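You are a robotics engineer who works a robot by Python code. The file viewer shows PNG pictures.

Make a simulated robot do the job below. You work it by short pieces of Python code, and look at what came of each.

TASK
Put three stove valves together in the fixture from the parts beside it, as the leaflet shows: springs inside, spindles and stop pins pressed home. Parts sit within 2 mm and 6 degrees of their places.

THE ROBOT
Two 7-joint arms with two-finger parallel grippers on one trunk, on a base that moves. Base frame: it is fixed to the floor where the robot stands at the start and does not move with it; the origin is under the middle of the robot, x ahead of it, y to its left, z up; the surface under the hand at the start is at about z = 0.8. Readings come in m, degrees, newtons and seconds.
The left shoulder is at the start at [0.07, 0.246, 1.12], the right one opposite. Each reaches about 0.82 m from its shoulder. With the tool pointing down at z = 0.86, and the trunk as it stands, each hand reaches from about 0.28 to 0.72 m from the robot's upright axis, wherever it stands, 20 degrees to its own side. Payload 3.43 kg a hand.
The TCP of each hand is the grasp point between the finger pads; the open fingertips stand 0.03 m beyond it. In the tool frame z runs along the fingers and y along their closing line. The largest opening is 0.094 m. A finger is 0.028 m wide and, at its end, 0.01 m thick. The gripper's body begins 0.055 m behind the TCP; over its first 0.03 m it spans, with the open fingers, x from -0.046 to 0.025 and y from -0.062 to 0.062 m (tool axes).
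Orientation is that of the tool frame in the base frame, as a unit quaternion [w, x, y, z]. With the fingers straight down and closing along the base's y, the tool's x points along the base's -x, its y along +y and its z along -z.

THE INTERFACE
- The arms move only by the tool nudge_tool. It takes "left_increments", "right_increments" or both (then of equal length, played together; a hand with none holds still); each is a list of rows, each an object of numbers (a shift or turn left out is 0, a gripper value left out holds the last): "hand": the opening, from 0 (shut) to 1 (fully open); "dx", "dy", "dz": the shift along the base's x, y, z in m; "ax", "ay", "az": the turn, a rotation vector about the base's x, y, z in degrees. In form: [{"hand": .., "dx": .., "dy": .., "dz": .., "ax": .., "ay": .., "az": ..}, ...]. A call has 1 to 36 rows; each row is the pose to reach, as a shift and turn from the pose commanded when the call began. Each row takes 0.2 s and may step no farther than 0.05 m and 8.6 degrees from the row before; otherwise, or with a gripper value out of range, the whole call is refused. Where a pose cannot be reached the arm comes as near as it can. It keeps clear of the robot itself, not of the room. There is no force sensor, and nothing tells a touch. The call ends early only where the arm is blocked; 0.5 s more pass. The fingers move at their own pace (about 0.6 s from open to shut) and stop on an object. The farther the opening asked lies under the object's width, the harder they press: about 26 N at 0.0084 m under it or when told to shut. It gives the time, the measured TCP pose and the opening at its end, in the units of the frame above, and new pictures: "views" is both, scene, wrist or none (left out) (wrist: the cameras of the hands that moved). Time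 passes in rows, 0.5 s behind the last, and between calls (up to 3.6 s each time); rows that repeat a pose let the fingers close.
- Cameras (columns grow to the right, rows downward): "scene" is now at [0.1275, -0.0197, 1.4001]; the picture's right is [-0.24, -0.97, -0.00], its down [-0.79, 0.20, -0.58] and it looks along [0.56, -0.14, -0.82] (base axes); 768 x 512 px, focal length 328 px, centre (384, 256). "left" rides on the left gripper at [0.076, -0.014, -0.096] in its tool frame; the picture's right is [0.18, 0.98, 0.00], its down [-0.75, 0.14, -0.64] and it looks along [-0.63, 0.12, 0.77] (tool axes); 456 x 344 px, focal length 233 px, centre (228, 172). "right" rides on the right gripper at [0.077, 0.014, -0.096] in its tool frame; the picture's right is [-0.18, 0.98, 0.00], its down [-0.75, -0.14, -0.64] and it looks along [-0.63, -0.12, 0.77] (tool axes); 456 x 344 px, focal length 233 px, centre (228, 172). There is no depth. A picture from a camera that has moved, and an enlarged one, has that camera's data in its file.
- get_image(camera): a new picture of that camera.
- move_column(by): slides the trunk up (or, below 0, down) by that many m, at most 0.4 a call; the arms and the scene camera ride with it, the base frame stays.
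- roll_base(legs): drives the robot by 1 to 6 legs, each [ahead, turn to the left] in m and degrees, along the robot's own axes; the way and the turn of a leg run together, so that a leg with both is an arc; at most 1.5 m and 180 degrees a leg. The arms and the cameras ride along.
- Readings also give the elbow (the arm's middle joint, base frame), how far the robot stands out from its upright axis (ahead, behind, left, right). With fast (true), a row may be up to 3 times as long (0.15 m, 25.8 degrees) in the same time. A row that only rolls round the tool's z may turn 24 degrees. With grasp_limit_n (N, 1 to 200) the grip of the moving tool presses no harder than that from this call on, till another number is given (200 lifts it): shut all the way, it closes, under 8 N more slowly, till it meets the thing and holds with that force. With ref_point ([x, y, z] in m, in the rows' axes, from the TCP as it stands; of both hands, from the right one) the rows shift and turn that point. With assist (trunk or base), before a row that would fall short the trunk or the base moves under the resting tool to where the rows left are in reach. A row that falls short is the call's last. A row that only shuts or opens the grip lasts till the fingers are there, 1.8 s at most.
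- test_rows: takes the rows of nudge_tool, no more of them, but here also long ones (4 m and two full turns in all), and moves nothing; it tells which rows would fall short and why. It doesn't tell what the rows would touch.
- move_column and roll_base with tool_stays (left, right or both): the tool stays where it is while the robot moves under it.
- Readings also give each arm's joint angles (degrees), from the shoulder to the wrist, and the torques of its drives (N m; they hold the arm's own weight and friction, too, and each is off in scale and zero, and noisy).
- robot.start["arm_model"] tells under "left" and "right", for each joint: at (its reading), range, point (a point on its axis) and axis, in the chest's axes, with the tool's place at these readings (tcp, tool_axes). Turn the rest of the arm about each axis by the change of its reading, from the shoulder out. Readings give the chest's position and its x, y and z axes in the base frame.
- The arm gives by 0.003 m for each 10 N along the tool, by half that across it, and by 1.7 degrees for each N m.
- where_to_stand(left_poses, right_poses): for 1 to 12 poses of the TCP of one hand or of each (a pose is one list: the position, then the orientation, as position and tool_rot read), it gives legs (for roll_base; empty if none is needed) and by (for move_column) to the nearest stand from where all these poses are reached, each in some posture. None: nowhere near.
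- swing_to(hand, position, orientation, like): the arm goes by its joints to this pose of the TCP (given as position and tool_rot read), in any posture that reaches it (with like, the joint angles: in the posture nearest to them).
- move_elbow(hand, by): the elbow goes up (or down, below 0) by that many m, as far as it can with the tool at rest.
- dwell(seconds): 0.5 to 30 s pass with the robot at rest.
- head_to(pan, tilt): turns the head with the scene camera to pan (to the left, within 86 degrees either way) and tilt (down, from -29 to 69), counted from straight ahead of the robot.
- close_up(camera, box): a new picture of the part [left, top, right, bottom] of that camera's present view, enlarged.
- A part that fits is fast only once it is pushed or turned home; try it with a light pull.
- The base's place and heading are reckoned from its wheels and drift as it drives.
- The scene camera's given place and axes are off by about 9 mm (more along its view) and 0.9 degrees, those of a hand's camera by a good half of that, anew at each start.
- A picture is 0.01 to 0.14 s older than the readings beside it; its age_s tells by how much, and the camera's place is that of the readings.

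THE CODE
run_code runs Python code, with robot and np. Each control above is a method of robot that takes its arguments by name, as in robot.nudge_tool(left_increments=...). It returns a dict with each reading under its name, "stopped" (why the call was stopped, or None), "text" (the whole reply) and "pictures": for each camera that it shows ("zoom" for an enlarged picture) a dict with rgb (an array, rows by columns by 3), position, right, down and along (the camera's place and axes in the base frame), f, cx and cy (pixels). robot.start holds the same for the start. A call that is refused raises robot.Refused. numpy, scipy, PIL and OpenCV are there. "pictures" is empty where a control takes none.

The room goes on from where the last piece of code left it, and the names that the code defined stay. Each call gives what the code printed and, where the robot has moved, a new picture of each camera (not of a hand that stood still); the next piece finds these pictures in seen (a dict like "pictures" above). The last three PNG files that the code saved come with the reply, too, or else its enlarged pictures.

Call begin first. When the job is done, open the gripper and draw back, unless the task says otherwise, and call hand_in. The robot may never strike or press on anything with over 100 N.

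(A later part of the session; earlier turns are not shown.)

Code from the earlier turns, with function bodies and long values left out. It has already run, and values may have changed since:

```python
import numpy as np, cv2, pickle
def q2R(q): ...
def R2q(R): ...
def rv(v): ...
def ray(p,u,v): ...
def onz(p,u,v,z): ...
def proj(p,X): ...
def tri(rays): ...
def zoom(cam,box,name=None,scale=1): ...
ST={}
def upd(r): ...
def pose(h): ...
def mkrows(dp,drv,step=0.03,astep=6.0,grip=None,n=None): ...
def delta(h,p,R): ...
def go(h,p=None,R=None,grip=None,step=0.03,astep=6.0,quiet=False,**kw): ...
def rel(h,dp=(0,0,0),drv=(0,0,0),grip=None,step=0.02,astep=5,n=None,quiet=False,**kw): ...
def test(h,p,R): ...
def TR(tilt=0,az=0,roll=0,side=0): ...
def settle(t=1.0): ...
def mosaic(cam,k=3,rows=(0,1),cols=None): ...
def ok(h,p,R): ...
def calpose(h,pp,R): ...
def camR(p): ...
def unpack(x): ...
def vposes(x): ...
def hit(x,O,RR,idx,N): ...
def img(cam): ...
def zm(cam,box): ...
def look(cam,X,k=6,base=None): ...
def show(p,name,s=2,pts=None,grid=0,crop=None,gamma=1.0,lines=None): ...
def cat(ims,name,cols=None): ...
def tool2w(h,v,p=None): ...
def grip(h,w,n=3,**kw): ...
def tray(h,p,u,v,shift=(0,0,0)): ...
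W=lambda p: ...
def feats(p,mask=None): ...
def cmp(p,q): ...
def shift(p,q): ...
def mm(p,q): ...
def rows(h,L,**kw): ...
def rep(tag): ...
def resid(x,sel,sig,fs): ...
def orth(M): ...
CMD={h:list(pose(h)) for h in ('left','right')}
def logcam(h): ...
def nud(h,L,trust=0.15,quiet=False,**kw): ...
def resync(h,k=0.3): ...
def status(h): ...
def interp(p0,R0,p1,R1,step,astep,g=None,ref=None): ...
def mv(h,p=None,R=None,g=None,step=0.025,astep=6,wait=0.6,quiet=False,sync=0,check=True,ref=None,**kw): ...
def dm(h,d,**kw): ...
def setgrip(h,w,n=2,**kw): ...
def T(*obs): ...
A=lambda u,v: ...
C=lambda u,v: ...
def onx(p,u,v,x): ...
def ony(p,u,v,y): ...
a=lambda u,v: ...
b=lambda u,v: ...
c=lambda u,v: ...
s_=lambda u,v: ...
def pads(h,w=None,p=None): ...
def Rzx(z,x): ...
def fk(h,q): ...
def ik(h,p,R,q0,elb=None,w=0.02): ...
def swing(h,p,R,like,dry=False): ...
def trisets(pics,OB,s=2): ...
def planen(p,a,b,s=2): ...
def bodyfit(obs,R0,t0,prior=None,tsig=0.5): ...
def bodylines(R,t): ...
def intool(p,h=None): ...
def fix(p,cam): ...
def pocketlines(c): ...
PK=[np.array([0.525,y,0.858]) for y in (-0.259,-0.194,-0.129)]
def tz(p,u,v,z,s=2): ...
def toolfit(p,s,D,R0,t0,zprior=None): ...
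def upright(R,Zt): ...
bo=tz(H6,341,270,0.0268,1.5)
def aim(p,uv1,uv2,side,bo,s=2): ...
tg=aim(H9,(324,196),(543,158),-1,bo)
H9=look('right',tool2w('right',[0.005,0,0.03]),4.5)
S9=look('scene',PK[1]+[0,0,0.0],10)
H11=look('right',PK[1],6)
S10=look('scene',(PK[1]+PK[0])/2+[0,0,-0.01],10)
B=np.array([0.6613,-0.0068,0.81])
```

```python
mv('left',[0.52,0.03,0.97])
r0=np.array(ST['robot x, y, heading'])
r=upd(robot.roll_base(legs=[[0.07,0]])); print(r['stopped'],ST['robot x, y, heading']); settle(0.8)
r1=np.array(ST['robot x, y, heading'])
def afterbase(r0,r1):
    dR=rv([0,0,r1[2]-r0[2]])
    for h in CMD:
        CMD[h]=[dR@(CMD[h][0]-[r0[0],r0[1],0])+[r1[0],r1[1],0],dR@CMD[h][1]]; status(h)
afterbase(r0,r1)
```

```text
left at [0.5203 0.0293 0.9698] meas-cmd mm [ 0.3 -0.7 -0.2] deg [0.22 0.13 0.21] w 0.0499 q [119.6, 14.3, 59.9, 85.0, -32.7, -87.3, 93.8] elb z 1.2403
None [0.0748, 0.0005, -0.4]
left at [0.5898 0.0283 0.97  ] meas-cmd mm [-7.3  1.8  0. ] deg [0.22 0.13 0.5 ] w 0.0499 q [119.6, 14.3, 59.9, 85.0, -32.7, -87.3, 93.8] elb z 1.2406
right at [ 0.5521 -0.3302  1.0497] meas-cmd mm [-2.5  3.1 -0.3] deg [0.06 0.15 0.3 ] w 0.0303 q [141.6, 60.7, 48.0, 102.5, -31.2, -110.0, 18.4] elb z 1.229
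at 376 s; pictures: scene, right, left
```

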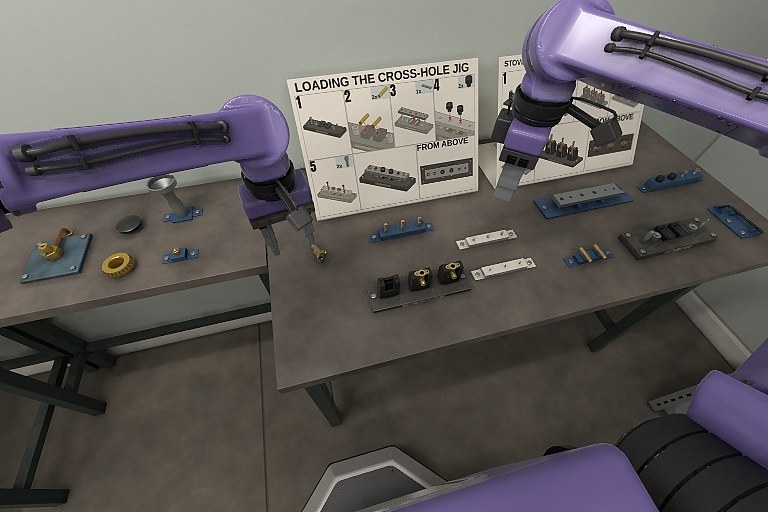

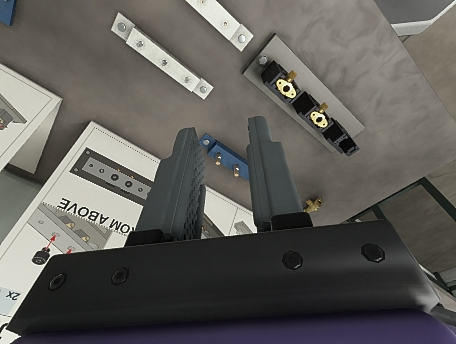

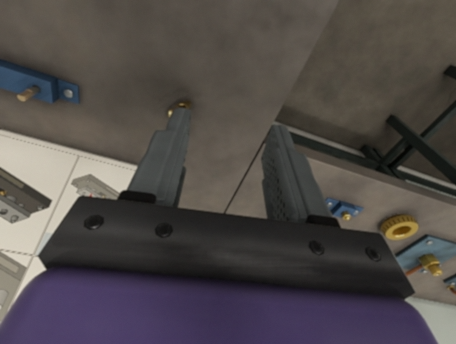

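```python
print(ST['chest position'],ST['chest axes'])
for h in CMD: CMD[h]=list(pose(h))
mv('left',B+[0,0,0.11],TR(0,35),g=0.06,sync=0.5); mv('left',B+[0,0,0.07],sync=0.33)
L1=look('left',B,4)
mv('left',B+[0,0,0.07],TR(0,-35),sync=0.25)
L2=look('left',B,4)
show(L1,'a.png',2); show(L2,'b.png',2)
```

```text
[0.071, -0.0001, 1.1121] [[1.0, -0.0012, -0.0005], [0.0012, 1.0, 0.0002], [0.0005, -0.0002, 1.0]]
left at [ 0.6612 -0.0057  0.9188] meas-cmd mm [-0.1  1.1 -1.2] deg [ 0.14 -0.44  0.02] w 0.0596 q [108.6, -1.2, 55.0, 57.0, -28.8, -87.0, 107.3] elb z 1.191
left at [ 0.6624 -0.0052  0.8802] meas-cmd mm [1.1 1.6 0.2] deg [ 0.07 -0.22  0.01] w 0.0596 q [105.0, -2.5, 52.7, 55.9, -31.0, -82.4, 105.5] elb z 1.1686
left at [ 0.6611 -0.0063  0.879 ] meas-cmd mm [-0.2  0.5 -1. ] deg [-0.03 -0.11  0.09] w 0.0596 q [99.2, 1.1, 64.4, 55.8, -41.3, -89.2, 41.0] elb z 1.1445
at 384 s; pictures: scene, left, a.png, b.png
```

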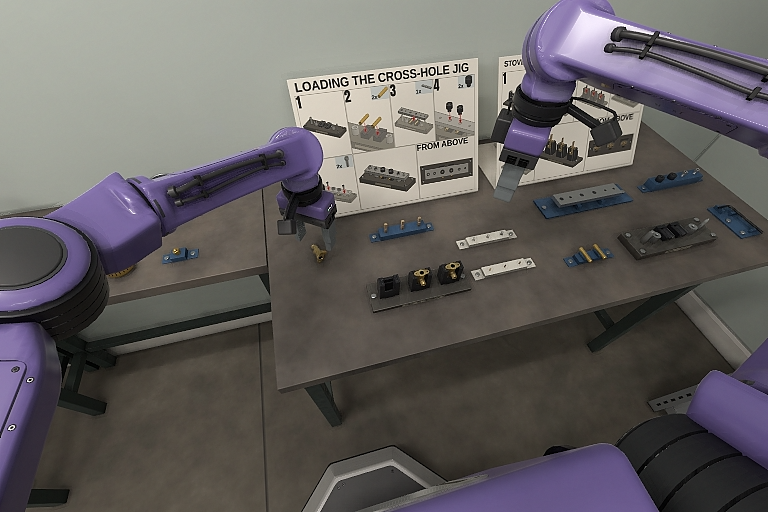

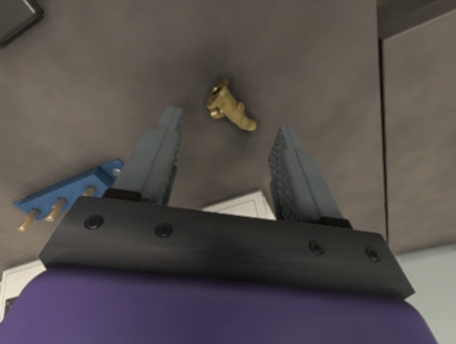

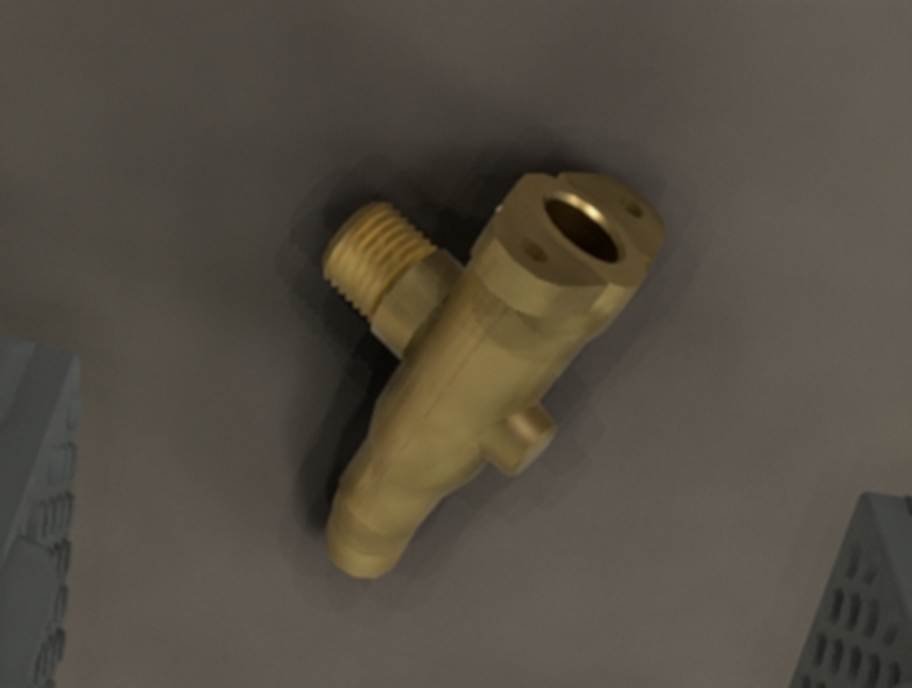

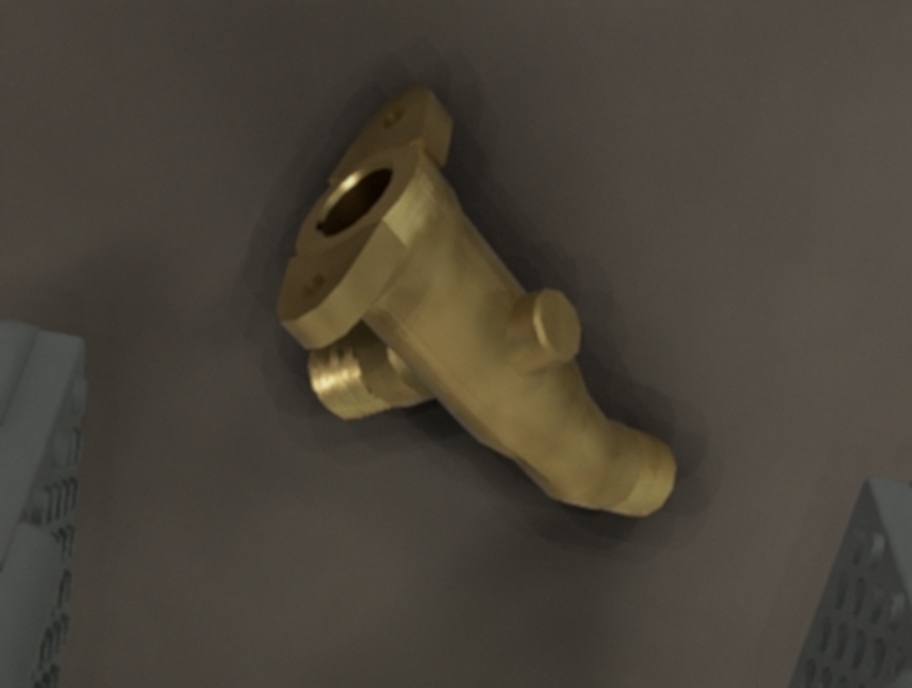

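```python
Z0=np.array([-1,-0.1,0.1]); R0=Rzx(Z0,[0,-0.8,-0.55])
Rb,tb=bodyfit([(L1,2,dict(Em=(632,207),Ep=(535,251),bore=(583,228),boss=(534,451),inlet=(355,236))),(L2,2,dict(Em=(392,117),Ep=(313,286),bore=(354,201),boss=(558,325),inlet=(335,384)))],R0,B+Z0*0.02,tsig=0.4); print(Rb,tb)
Zh=Rb[:,2]*[1,1,0]; Zh/=np.linalg.norm(Zh); az=np.degrees(np.arctan2(-Zh[1],-Zh[0])); print(az)
G=tb-Zh*0.0372
mv('left',[G[0],G[1],0.875],TR(0,az),g=0.040)
mv('left',[G[0],G[1],0.840],step=0.006)
q0=look('left',tool2w('left',[0.02,0,0.02]),3.5)
show(q0,'a.png',2,lines=pads('left',p=q0)+bodylines(Rb,tb))
```

```text
fit cost 12.7 sd [0.35 0.37 0.38 0.36 0.3  0.79]
[[ 0.1531  0.2073 -0.9662]
 [-0.8736 -0.4287 -0.2304]
 [-0.462   0.8793  0.1154]] [ 0.6433 -0.0084  0.8154]
13.412559215831712
left at [ 0.6804 -0.0006  0.8755] meas-cmd mm [ 0.9 -0.8  0.5] deg [ 0.2   0.25 -0.09] w 0.0399 q [100.2, -3.0, 57.5, 47.9, -33.5, -88.0, 82.7] elb z 1.1455
left at [0.6797 0.0002 0.8391] meas-cmd mm [ 0.2 -0.  -0.9] deg [ 0.2   0.25 -0.09] w 0.0399 q [96.6, -4.3, 55.4, 45.9, -35.2, -84.2, 80.6] elb z 1.128
at 389 s; pictures: scene, left, a.png
```

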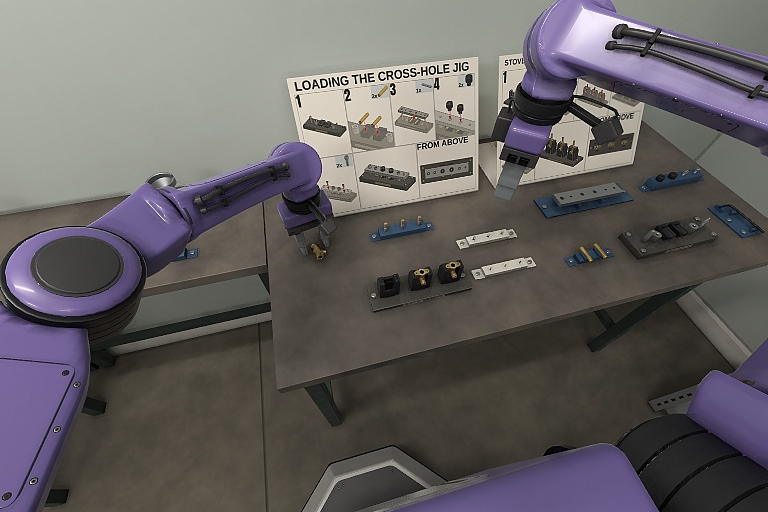

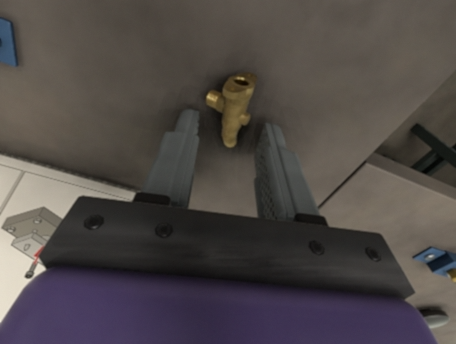

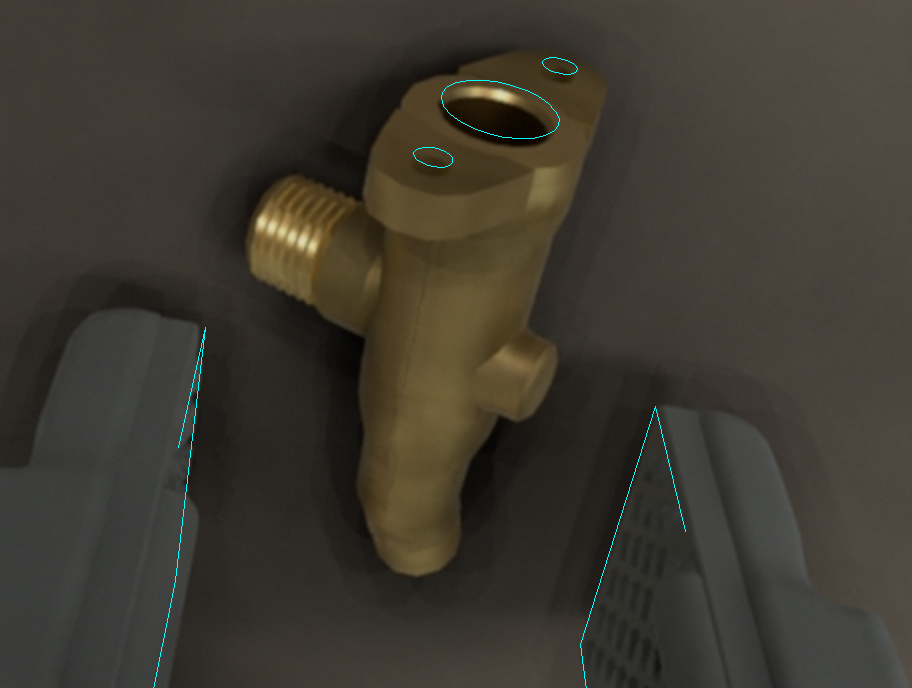

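```python
P0,R0_=q0['poses']['left']
print(tz(q0,520,420,P0[2]-0.8165))
mv('left',[G[0]+0.0004,G[1],0.8335],step=0.003)
print(setgrip('left',0.0,n=3,grasp_limit_n=25)); settle(0.6); print(ST['left_width'])
q0=look('left',tool2w('left',[0.02,0,0.02]),3)
dm('left',[0,0,10],step=0.003)
q=look('left',tool2w('left',[0.02,0,0.02]),3)
cat([show(q0,None,1.5),show(q,None,1.5)],'a.png')
```

```text
[13.5107  7.1984 23.1066]
left at [0.6795 0.0009 0.8331] meas-cmd mm [-0.4  0.7 -0.4] deg [ 0.2   0.25 -0.09] w 0.0399 q [95.8, -4.7, 55.1, 45.1, -35.3, -83.7, 80.1] elb z 1.1258
0.0116
0.0116
left at [0.6809 0.0016 0.8432] meas-cmd mm [ 1.   1.4 -0.3] deg [ 0.2   0.25 -0.09] w 0.0116 q [97.0, -4.5, 55.2, 45.5, -34.4, -84.6, 80.4] elb z 1.126
at 394 s; pictures: scene, left, a.png
```

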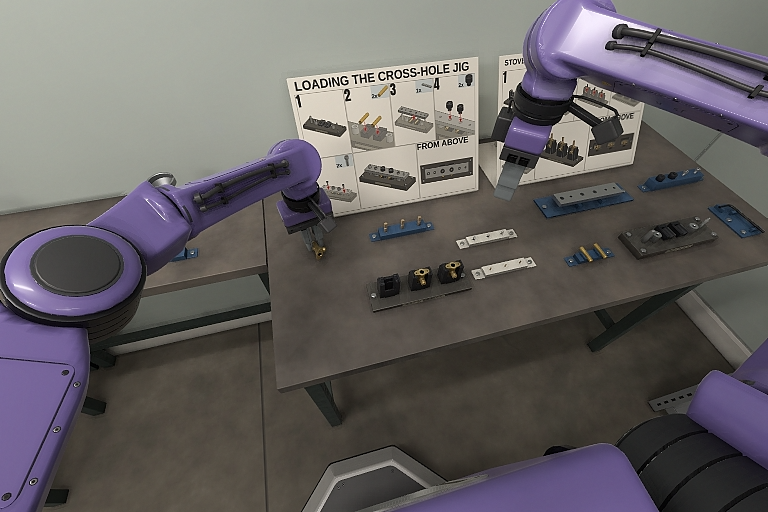

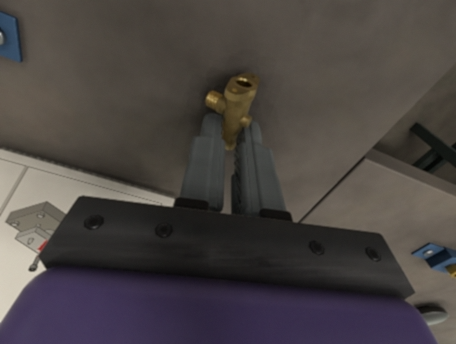

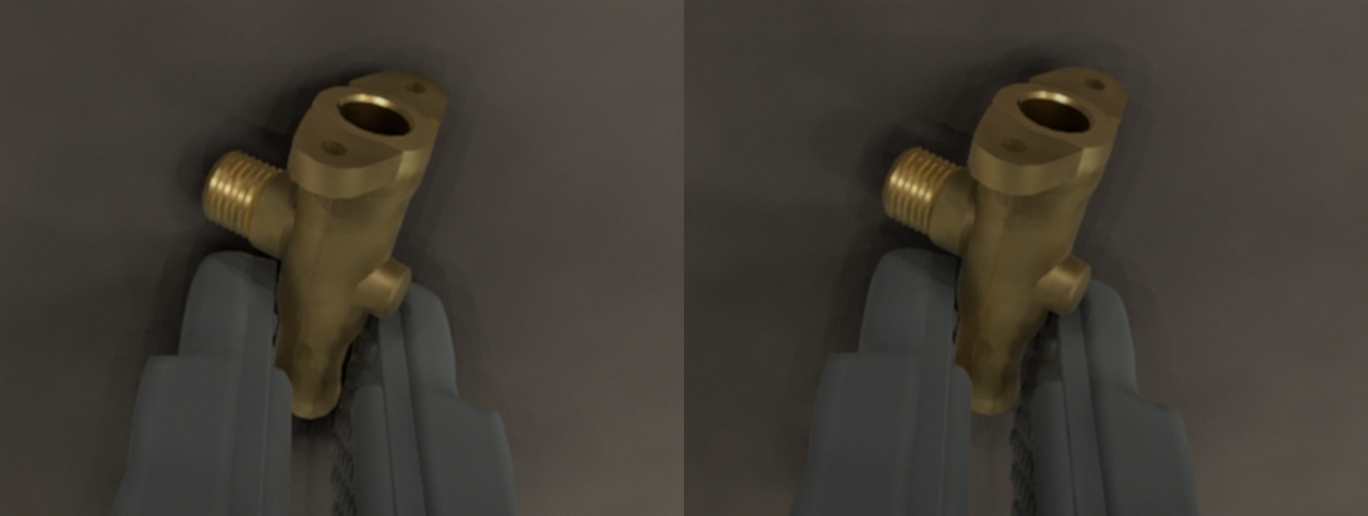

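```python
P0,R0_=q0['poses']['left']
Rt,tt=toolfit(q,1.5,dict(Em=(1096-684,85),Ep=(1015-684,146),bore=(1054-684,112),boss=(1080-684,289),inlet=(905-684,180)),R0_.T@Rb,R0_.T@(tb-P0)); print(Rt,tt*1000)
RH=upright(Rzx([0.3,-1,0],[0,0,1]),Rt[:,2])
Fl=np.array([0.53,-0.10,1.0]); PH=Fl-RH@tt
mv('left',[0.63,0.0,0.95],step=0.015)
mv('left',PH,RH,astep=5)
Rb=RH@Rt; tb=PH+RH@tt; azr=np.degrees(np.arctan2(Rb[1,0],Rb[0,0]))+90; print(Rb,azr)
mv('right',[0.53,-0.19,1.07],TR(0,azr+50),sync=0.5)
mv('right',tb+[0,0,0.065],g=0.04,sync=0.33)
H1=look('right',tb,6)
mv('right',tb+[0,0,0.06],TR(0,azr),sync=0.25)
H2=look('right',tb+[0,0,-0.003],5); G1=look('left',tb+[0,0,-0.01],4)
show(H1,'a.png',2,lines=bodylines(Rb,tb)); show(H2,'b.png',2,lines=bodylines(Rb,tb)); show(G1,'c.png',2,lines=bodylines(Rb,tb))
```

```text
fit cost 8.3 sd [0.47 0.52 0.54 0.4  0.15 1.15]
[[ 0.0716 -0.0977  0.9926]
 [-0.8877 -0.4601  0.0187]
 [ 0.4549 -0.8825 -0.1197]] [37.5968  1.0016 21.4467]
left at [0.6303 0.0007 0.9522] meas-cmd mm [0.3 0.7 2.2] deg [ 0.2   0.25 -0.09] w 0.0116 q [113.1, 5.0, 59.5, 68.7, -30.8, -89.1, 92.4] elb z 1.214
left at [ 0.5246 -0.0738  0.966 ] meas-cmd mm [1.7 1.4 0.8] deg [-0.06  0.04  0.18] w 0.0116 q [71.6, 42.8, 87.8, 117.2, -17.4, 2.9, 88.6] elb z 1.0366
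[[ 0.9828  0.1846 -0.    ]
 [-0.1846  0.9828  0.    ]
 [ 0.     -0.      1.    ]] 79.36319521885835
right at [ 0.5286 -0.1894  1.0709] meas-cmd mm [-1.4  0.6  0.9] deg [0.15 0.05 0.07] w 0.0303 q [129.1, 48.4, 68.7, 107.1, -27.0, -111.6, -38.9] elb z 1.2396
right at [ 0.5292 -0.0997  1.0637] meas-cmd mm [-0.8  0.3 -1.3] deg [0.08 0.03 0.03] w 0.0406 q [126.8, 33.8, 70.9, 102.3, -26.8, -105.1, -33.8] elb z 1.2542
right at [ 0.5302 -0.1014  1.0611] meas-cmd mm [ 0.2 -1.4  1.1] deg [ 0.23 -0.1   0.09] w 0.0406 q [136.6, 30.1, 58.8, 102.7, -23.6, -94.8, 6.9] elb z 1.2938
at 411 s; pictures: scene, right, left, a.png, b.png, c.png
```

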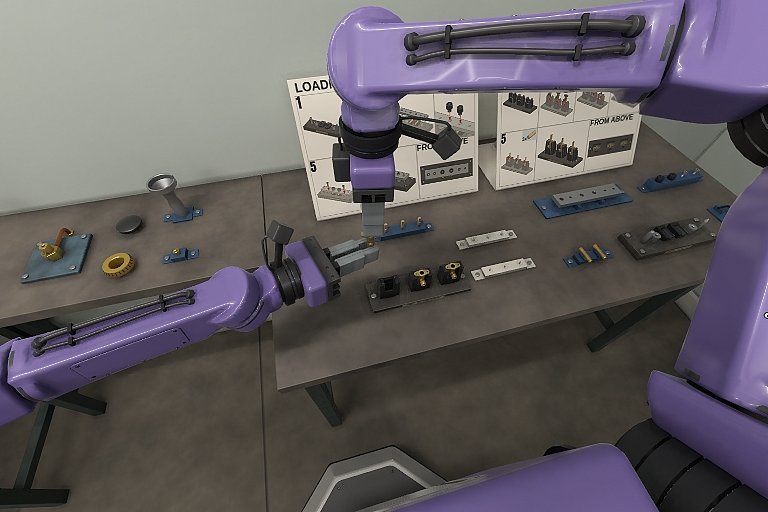

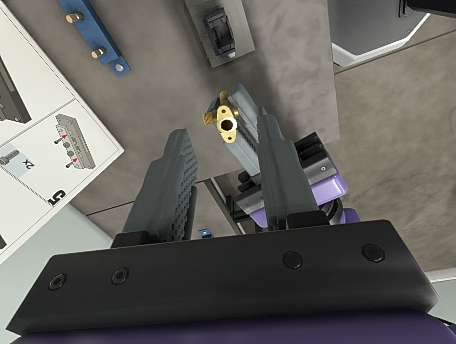

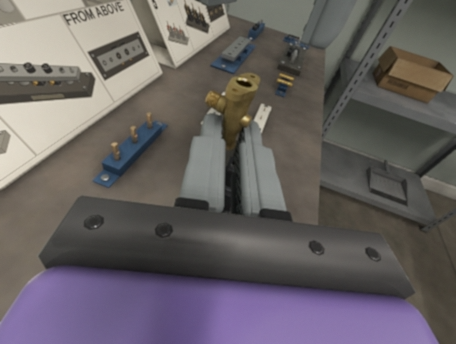

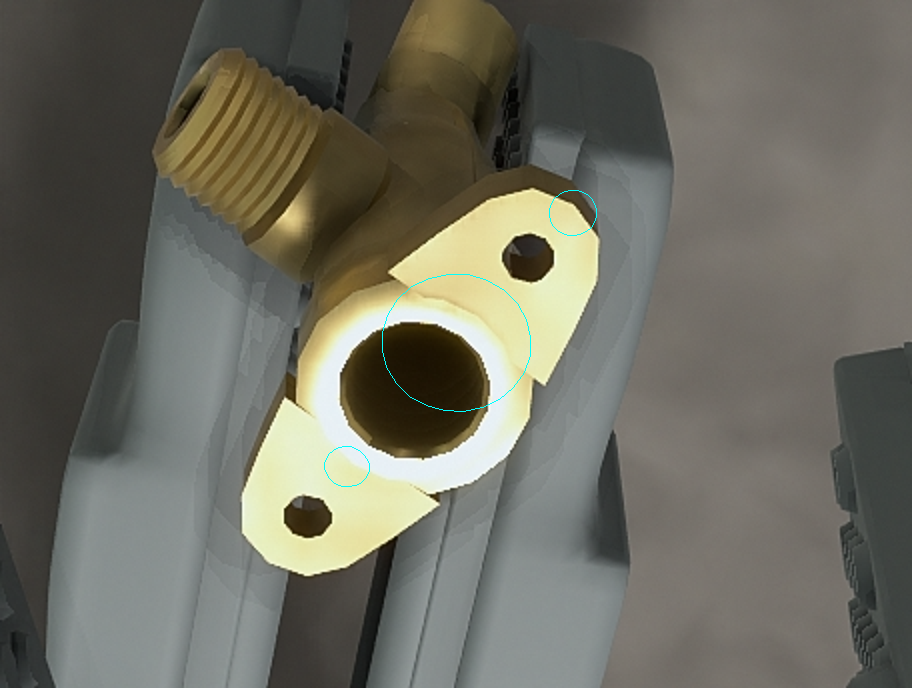

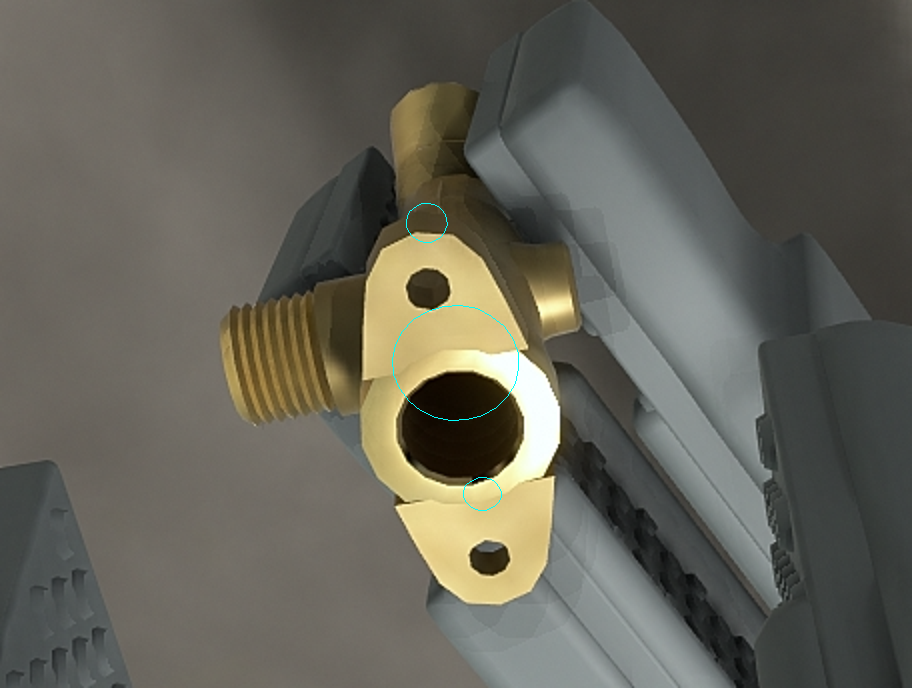

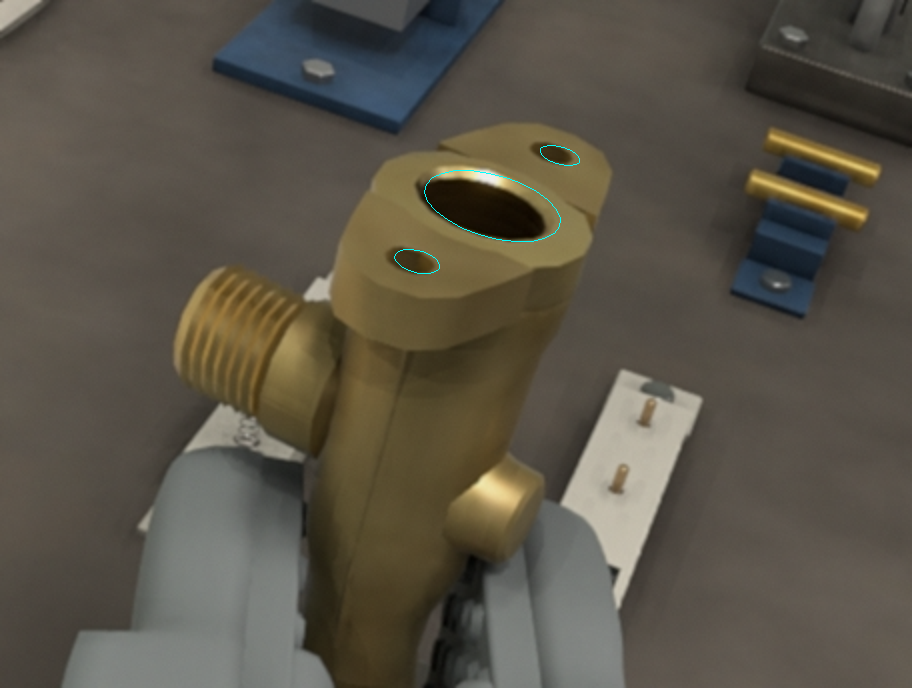

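```python
Rb,tb=bodyfit([(H1,2,dict(Em=(528,258),Ep=(308,516),bore=(414,390),inlet=(187,106))),(H2,2,dict(Em=(428,289),Ep=(489,557),bore=(460,427),boss=(575,286),inlet=(233,363))),
 (G1,2,dict(Em=(554,154),Ep=(411,260),bore=(486,204),boss=(527,514),inlet=(197,322)))],Rb,tb,tsig=0.5); print(Rb,tb)
Rg=Rzx(-Rb[:,2],-Rb[:,1])
mv('right',tb+Rb[:,2]*0.040,Rg,g=0.026,step=0.008)
mv('right',tb+Rb[:,2]*0.0263,step=0.004)
H4=look('right',tb,5); show(H4,'a.png',2,lines=bodylines(Rb,tb)+pads('right',p=H4))
G2=look('left',tb,5); show(G2,'b.png',2,lines=bodylines(Rb,tb)+pads('right',p=H4))
```

```text
fit cost 9.2 sd [0.35 0.4  0.25 0.3  0.36 0.42]
[[ 0.9854  0.1698 -0.0163]
 [-0.17    0.9854 -0.0124]
 [ 0.0139  0.015   0.9998]] [ 0.5307 -0.0966  1.0018]
right at [ 0.5304 -0.0973  1.0404] meas-cmd mm [ 0.3 -0.2 -1.4] deg [-0.22 -0.    0.12] w 0.026 q [134.2, 30.5, 59.3, 104.4, -27.9, -91.8, 6.7] elb z 1.2852
right at [ 0.5297 -0.0969  1.029 ] meas-cmd mm [-0.6  0.   0.9] deg [-0.22 -0.   -0.04] w 0.026 q [133.2, 30.3, 58.6, 105.3, -29.8, -89.7, 6.5] elb z 1.2798
at 415 s; pictures: scene, right, a.png, b.png
```

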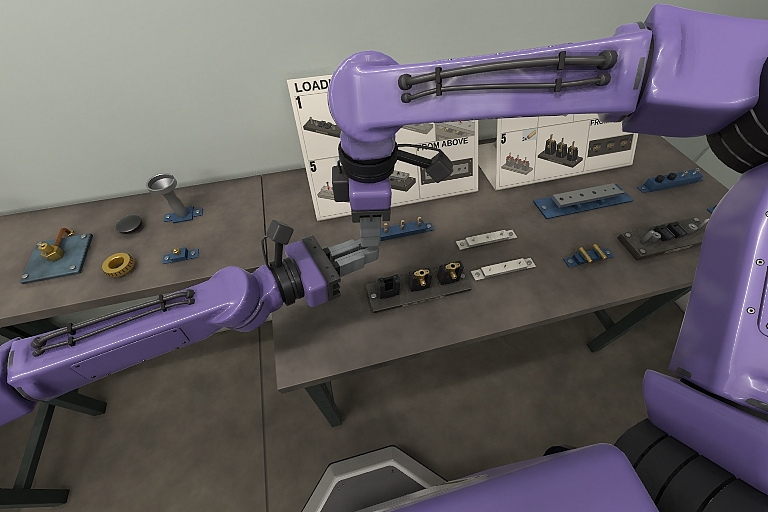

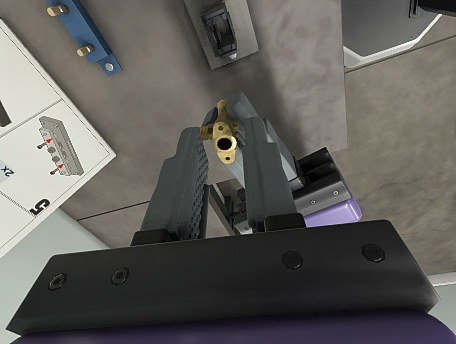

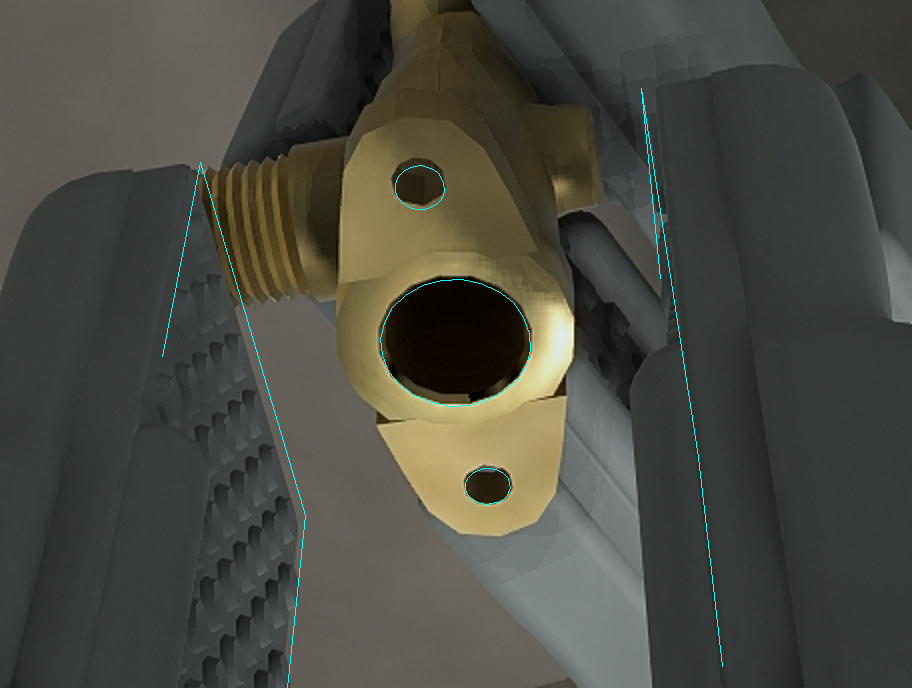

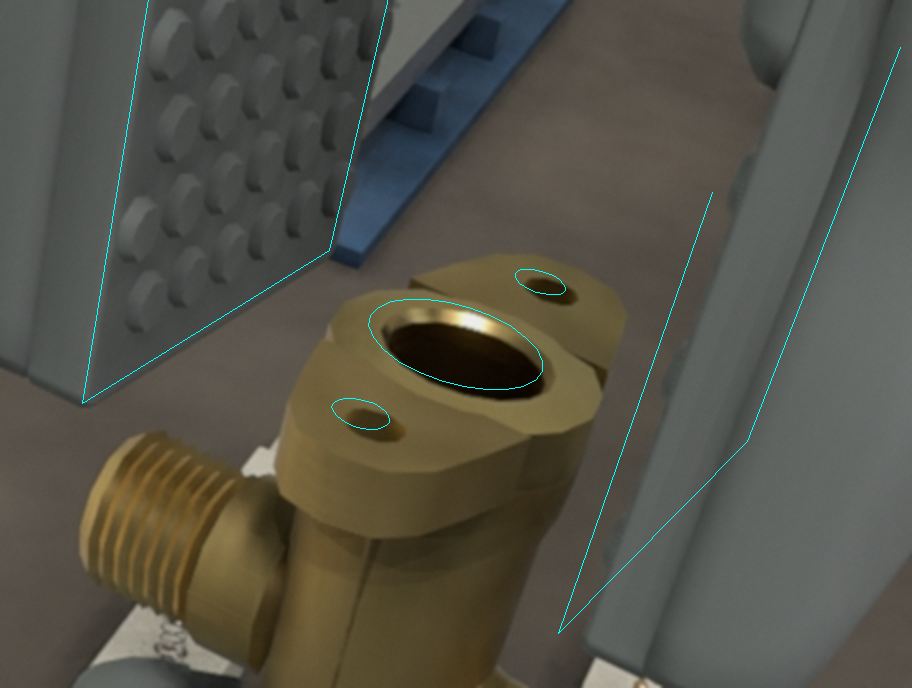

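```python
print(setgrip('right',0.0,n=3,grasp_limit_n=20)); settle(0.8); print(ST['right_width'],ST['left_width'])
assert 0.0127<ST['right_width']<0.0137
print(setgrip('left',0.05,n=3)); settle(0.5)
zl=CMD['left'][1][:,2]*[1,1,0]; zl/=np.linalg.norm(zl)
mv('left',CMD['left'][0]-zl*0.05+[0,0,-0.008],step=0.012)
print(ST['right_width'])
H6=look('right',tool2w('right',[0,0,0.027]),5); G1=look('left',tb+[0,0,-0.02],3)
mv('left',[0.48,0.13,0.98])
mv('right',PK[2]+[0,-0.02,0.15],TR(0,0),astep=5)
mv('right',PK[2]+[0,0,0.12],TR(0,-90),astep=5)
mv('right',PK[2]+[0,-0.002,0.082],step=0.01)
H7=look('right',tool2w('right',[0,0,0.055]),3.5); S7=look('scene',PK[2]+[0,0,0.015],10)
cat([show(H6,None,1.5,gamma=0.7),show(G1,None,1.5,gamma=0.7)],'c.png')
show(H7,'a.png',2,gamma=0.7,lines=pocketlines(PK[2])); show(S7,'b.png',1.3,gamma=0.7)
```

```text
0.0133
0.0133 0.0116
0.0497
left at [ 0.5083 -0.0257  0.958 ] meas-cmd mm [-0.3  1.6  0.8] deg [-0.06  0.05 -0.04] w 0.0497 q [65.8, 52.8, 91.4, 122.9, -17.4, -2.3, 87.3] elb z 1.0327
0.0133
left at [0.4796 0.1295 0.9825] meas-cmd mm [-0.4 -0.5  2.5] deg [-0.11 -0.02  0.  ] w 0.0497 q [50.9, 85.4, 109.0, 132.1, 2.7, -29.7, 83.4] elb z 1.0828
right at [ 0.5246 -0.1479  1.0089] meas-cmd mm [-0.4  1.1  0.9] deg [-0.11 -0.11  0.23] w 0.0133 q [148.9, 26.3, 36.3, 110.6, -22.5, -74.6, 67.8] elb z 1.3306
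right at [ 0.5241 -0.1289  0.9781] meas-cmd mm [-0.9  0.1  0.1] deg [-0.32  0.16 -0.  ] w 0.0133 q [156.0, 3.3, 21.7, 110.4, -0.2, -57.6, 134.4] elb z 1.3674
right at [ 0.5246 -0.1285  0.9394] meas-cmd mm [-0.4  2.5 -0.6] deg [-0.32  0.16 -0.  ] w 0.0133 q [151.6, 1.2, 20.4, 111.2, -2.5, -50.6, 132.4] elb z 1.3547
at 435 s; pictures: scene, right, left, c.png, a.png, b.png
```

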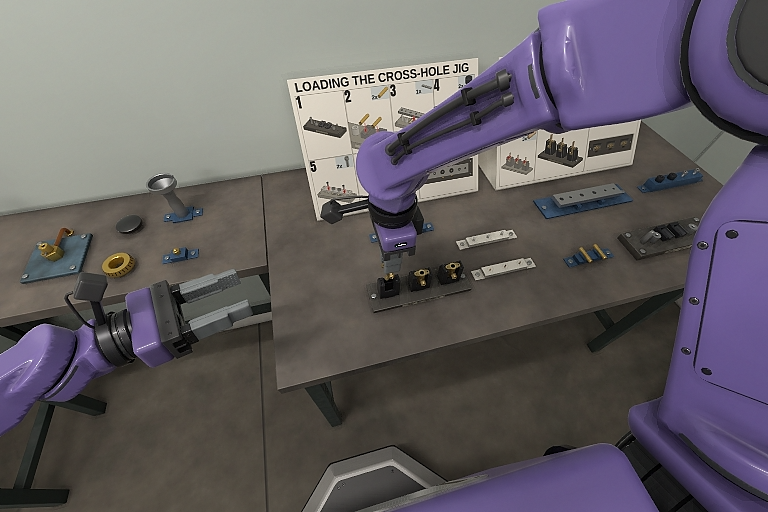

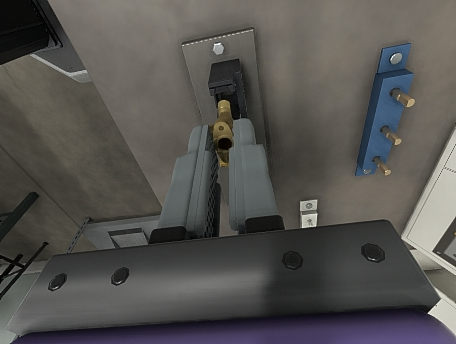

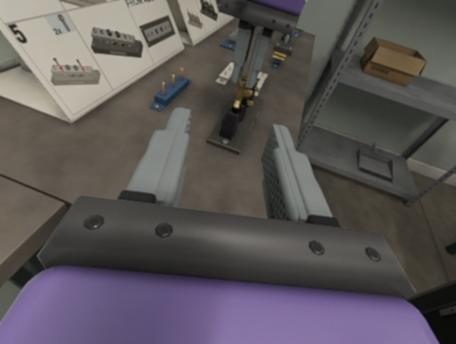

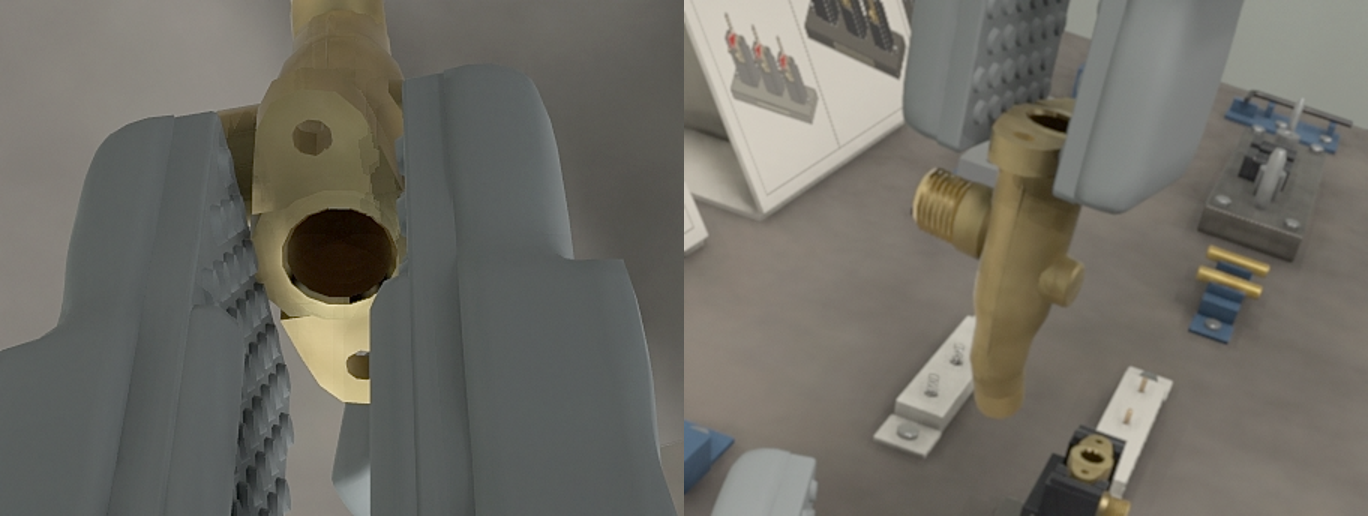

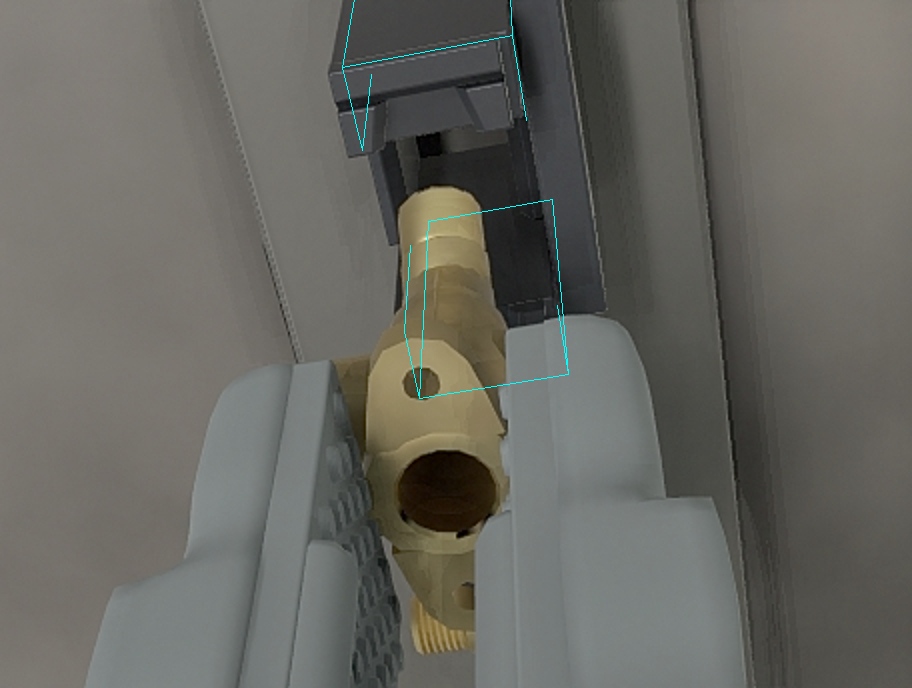

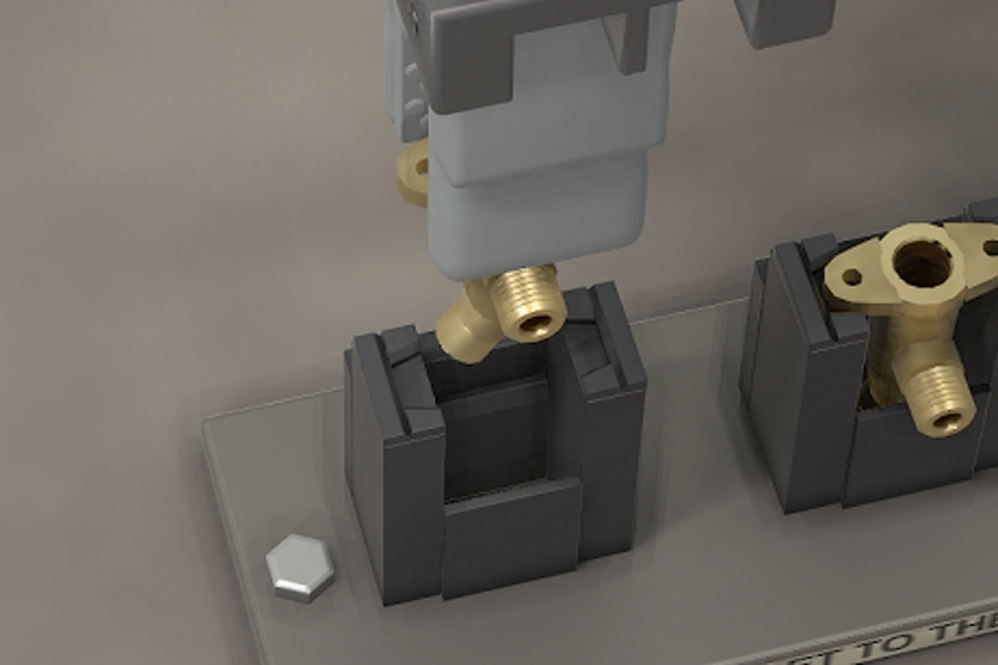

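```python
e=tz(H6,311,138,0.0266,1.5); bo=tz(H6,340,255,0.0266,1.5); print(e,bo,tz(H6,363,365,0.0266,1.5), tz(H7,440,200,0.070))
def aim(p,uv1,uv2,side,bo,s=2,z=0.859):
    a=onz(p,uv1[0]/s,uv1[1]/s,z); b=onz(p,uv2[0]/s,uv2[1]/s,z); c=(a+b)/2-[0,side*0.020,0]
    P,R=p['poses']['right']; err=c-(P+R@bo/1000); print('pocket',c,'len',np.linalg.norm(a-b),'err mm',err*1000, 'cmd target',(CMD['right'][0]+err)[:2]); return CMD['right'][0]+err
tg=aim(H7,(331,73),(499,40),1,bo)
mv('right',[tg[0],tg[1]-0.002,0.936],step=0.004)
mv('right',[tg[0],tg[1]-0.002,0.908],step=0.004)
H9=look('right',tool2w('right',[0.005,0,0.04]),4); S9=look('scene',PK[2]+[0,0,0.0],10)
show(H9,'a.png',2,gamma=0.7); show(S9,'b.png',1,gamma=0.7)
```

```text
[11.707  -0.0167 26.6   ] [ 0.9778  0.1562 26.6   ] [-10.0883  -0.0161  26.6   ] [ 8.6121  0.3664 70.    ]
pocket [ 0.5237 -0.1289  0.859 ] len 0.017776170237819914 err mm [ -0.4538  -1.2628 -53.8065] cmd target [ 0.5245 -0.1323]
right at [ 0.5261 -0.133   0.9357] meas-cmd mm [ 1.6  1.3 -0.3] deg [-0.24  0.24 -0.  ] w 0.0133 q [151.3, 1.5, 19.8, 111.7, -3.0, -49.7, 131.8] elb z 1.3519
right at [ 0.5252 -0.1345  0.9097] meas-cmd mm [ 0.7 -0.2  1.7] deg [-0.24  0.08 -0.  ] w 0.0133 q [148.0, 0.1, 18.8, 111.8, -4.4, -45.1, 130.4] elb z 1.3412
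at 439 s; pictures: scene, right, a.png, b.png
```

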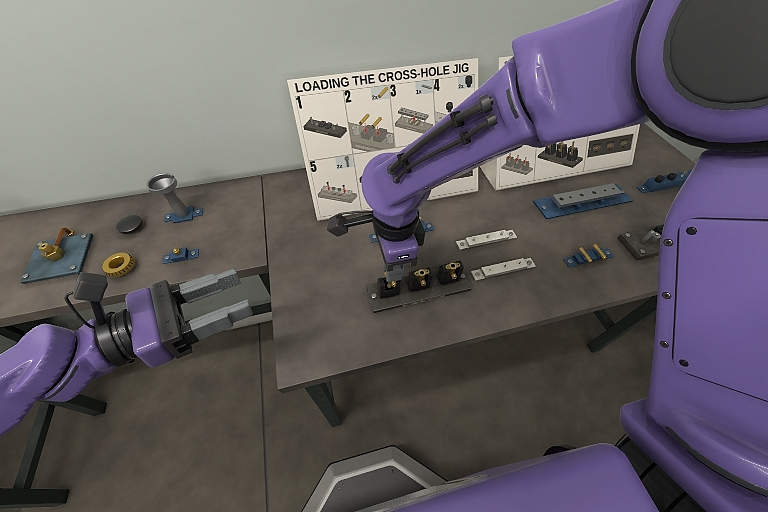

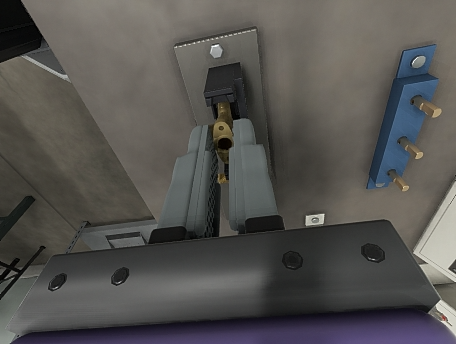

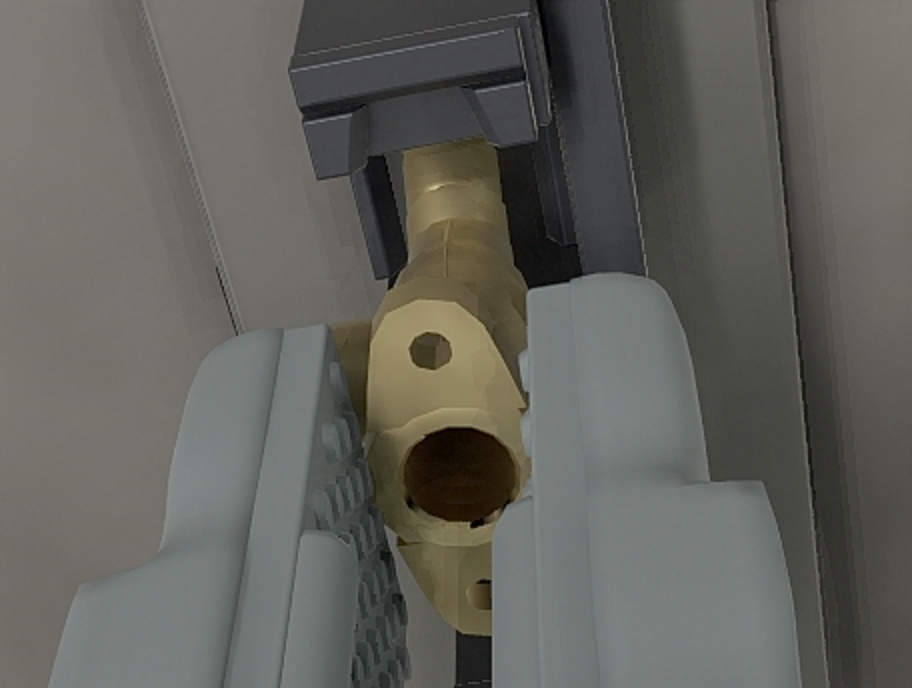

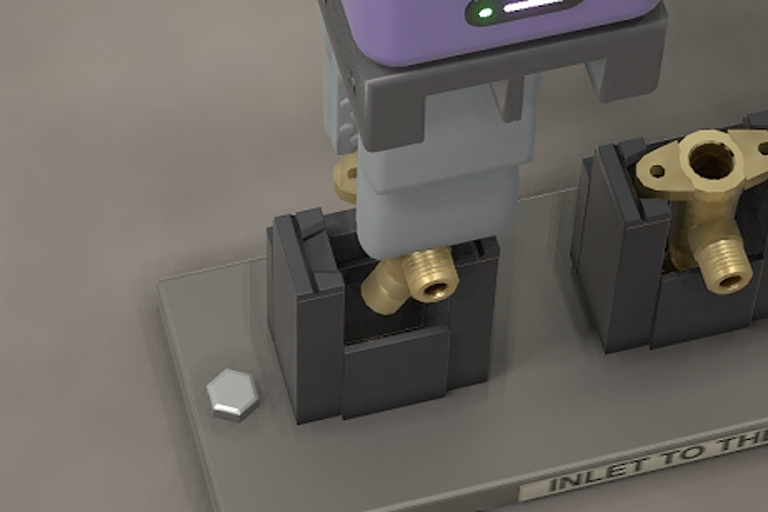

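```python
tg=aim(H9,(290,71),(515,29),1,bo)
mv('right',[tg[0],tg[1]-0.0008,0.903],step=0.003)
mv('right',[tg[0],tg[1]-0.0003,0.891],step=0.003)
H9=look('right',tool2w('right',[0.005,0,0.03]),4.5); S9=look('scene',PK[2]+[0,0,0.0],10)
show(H9,'a.png',2,gamma=0.6); show(S9,'b.png',1,gamma=0.7)
```

```text
pocket [ 0.5246 -0.1299  0.859 ] len 0.01758443780866543 err mm [ -0.2361   3.7869 -23.4309] cmd target [ 0.5243 -0.1305]
right at [ 0.525  -0.1313  0.9032] meas-cmd mm [ 0.7 -0.   0.2] deg [-0.24  0.24 -0.  ] w 0.0133 q [146.9, -0.8, 18.9, 111.3, -4.5, -44.2, 130.5] elb z 1.3418
right at [ 0.5238 -0.129   0.8917] meas-cmd mm [-0.5  1.8  0.7] deg [-0.24  0.08 -0.  ] w 0.0133 q [145.1, -0.6, 19.1, 111.3, -6.7, -42.5, 131.5] elb z 1.3316
at 443 s; pictures: scene, right, a.png, b.png
```

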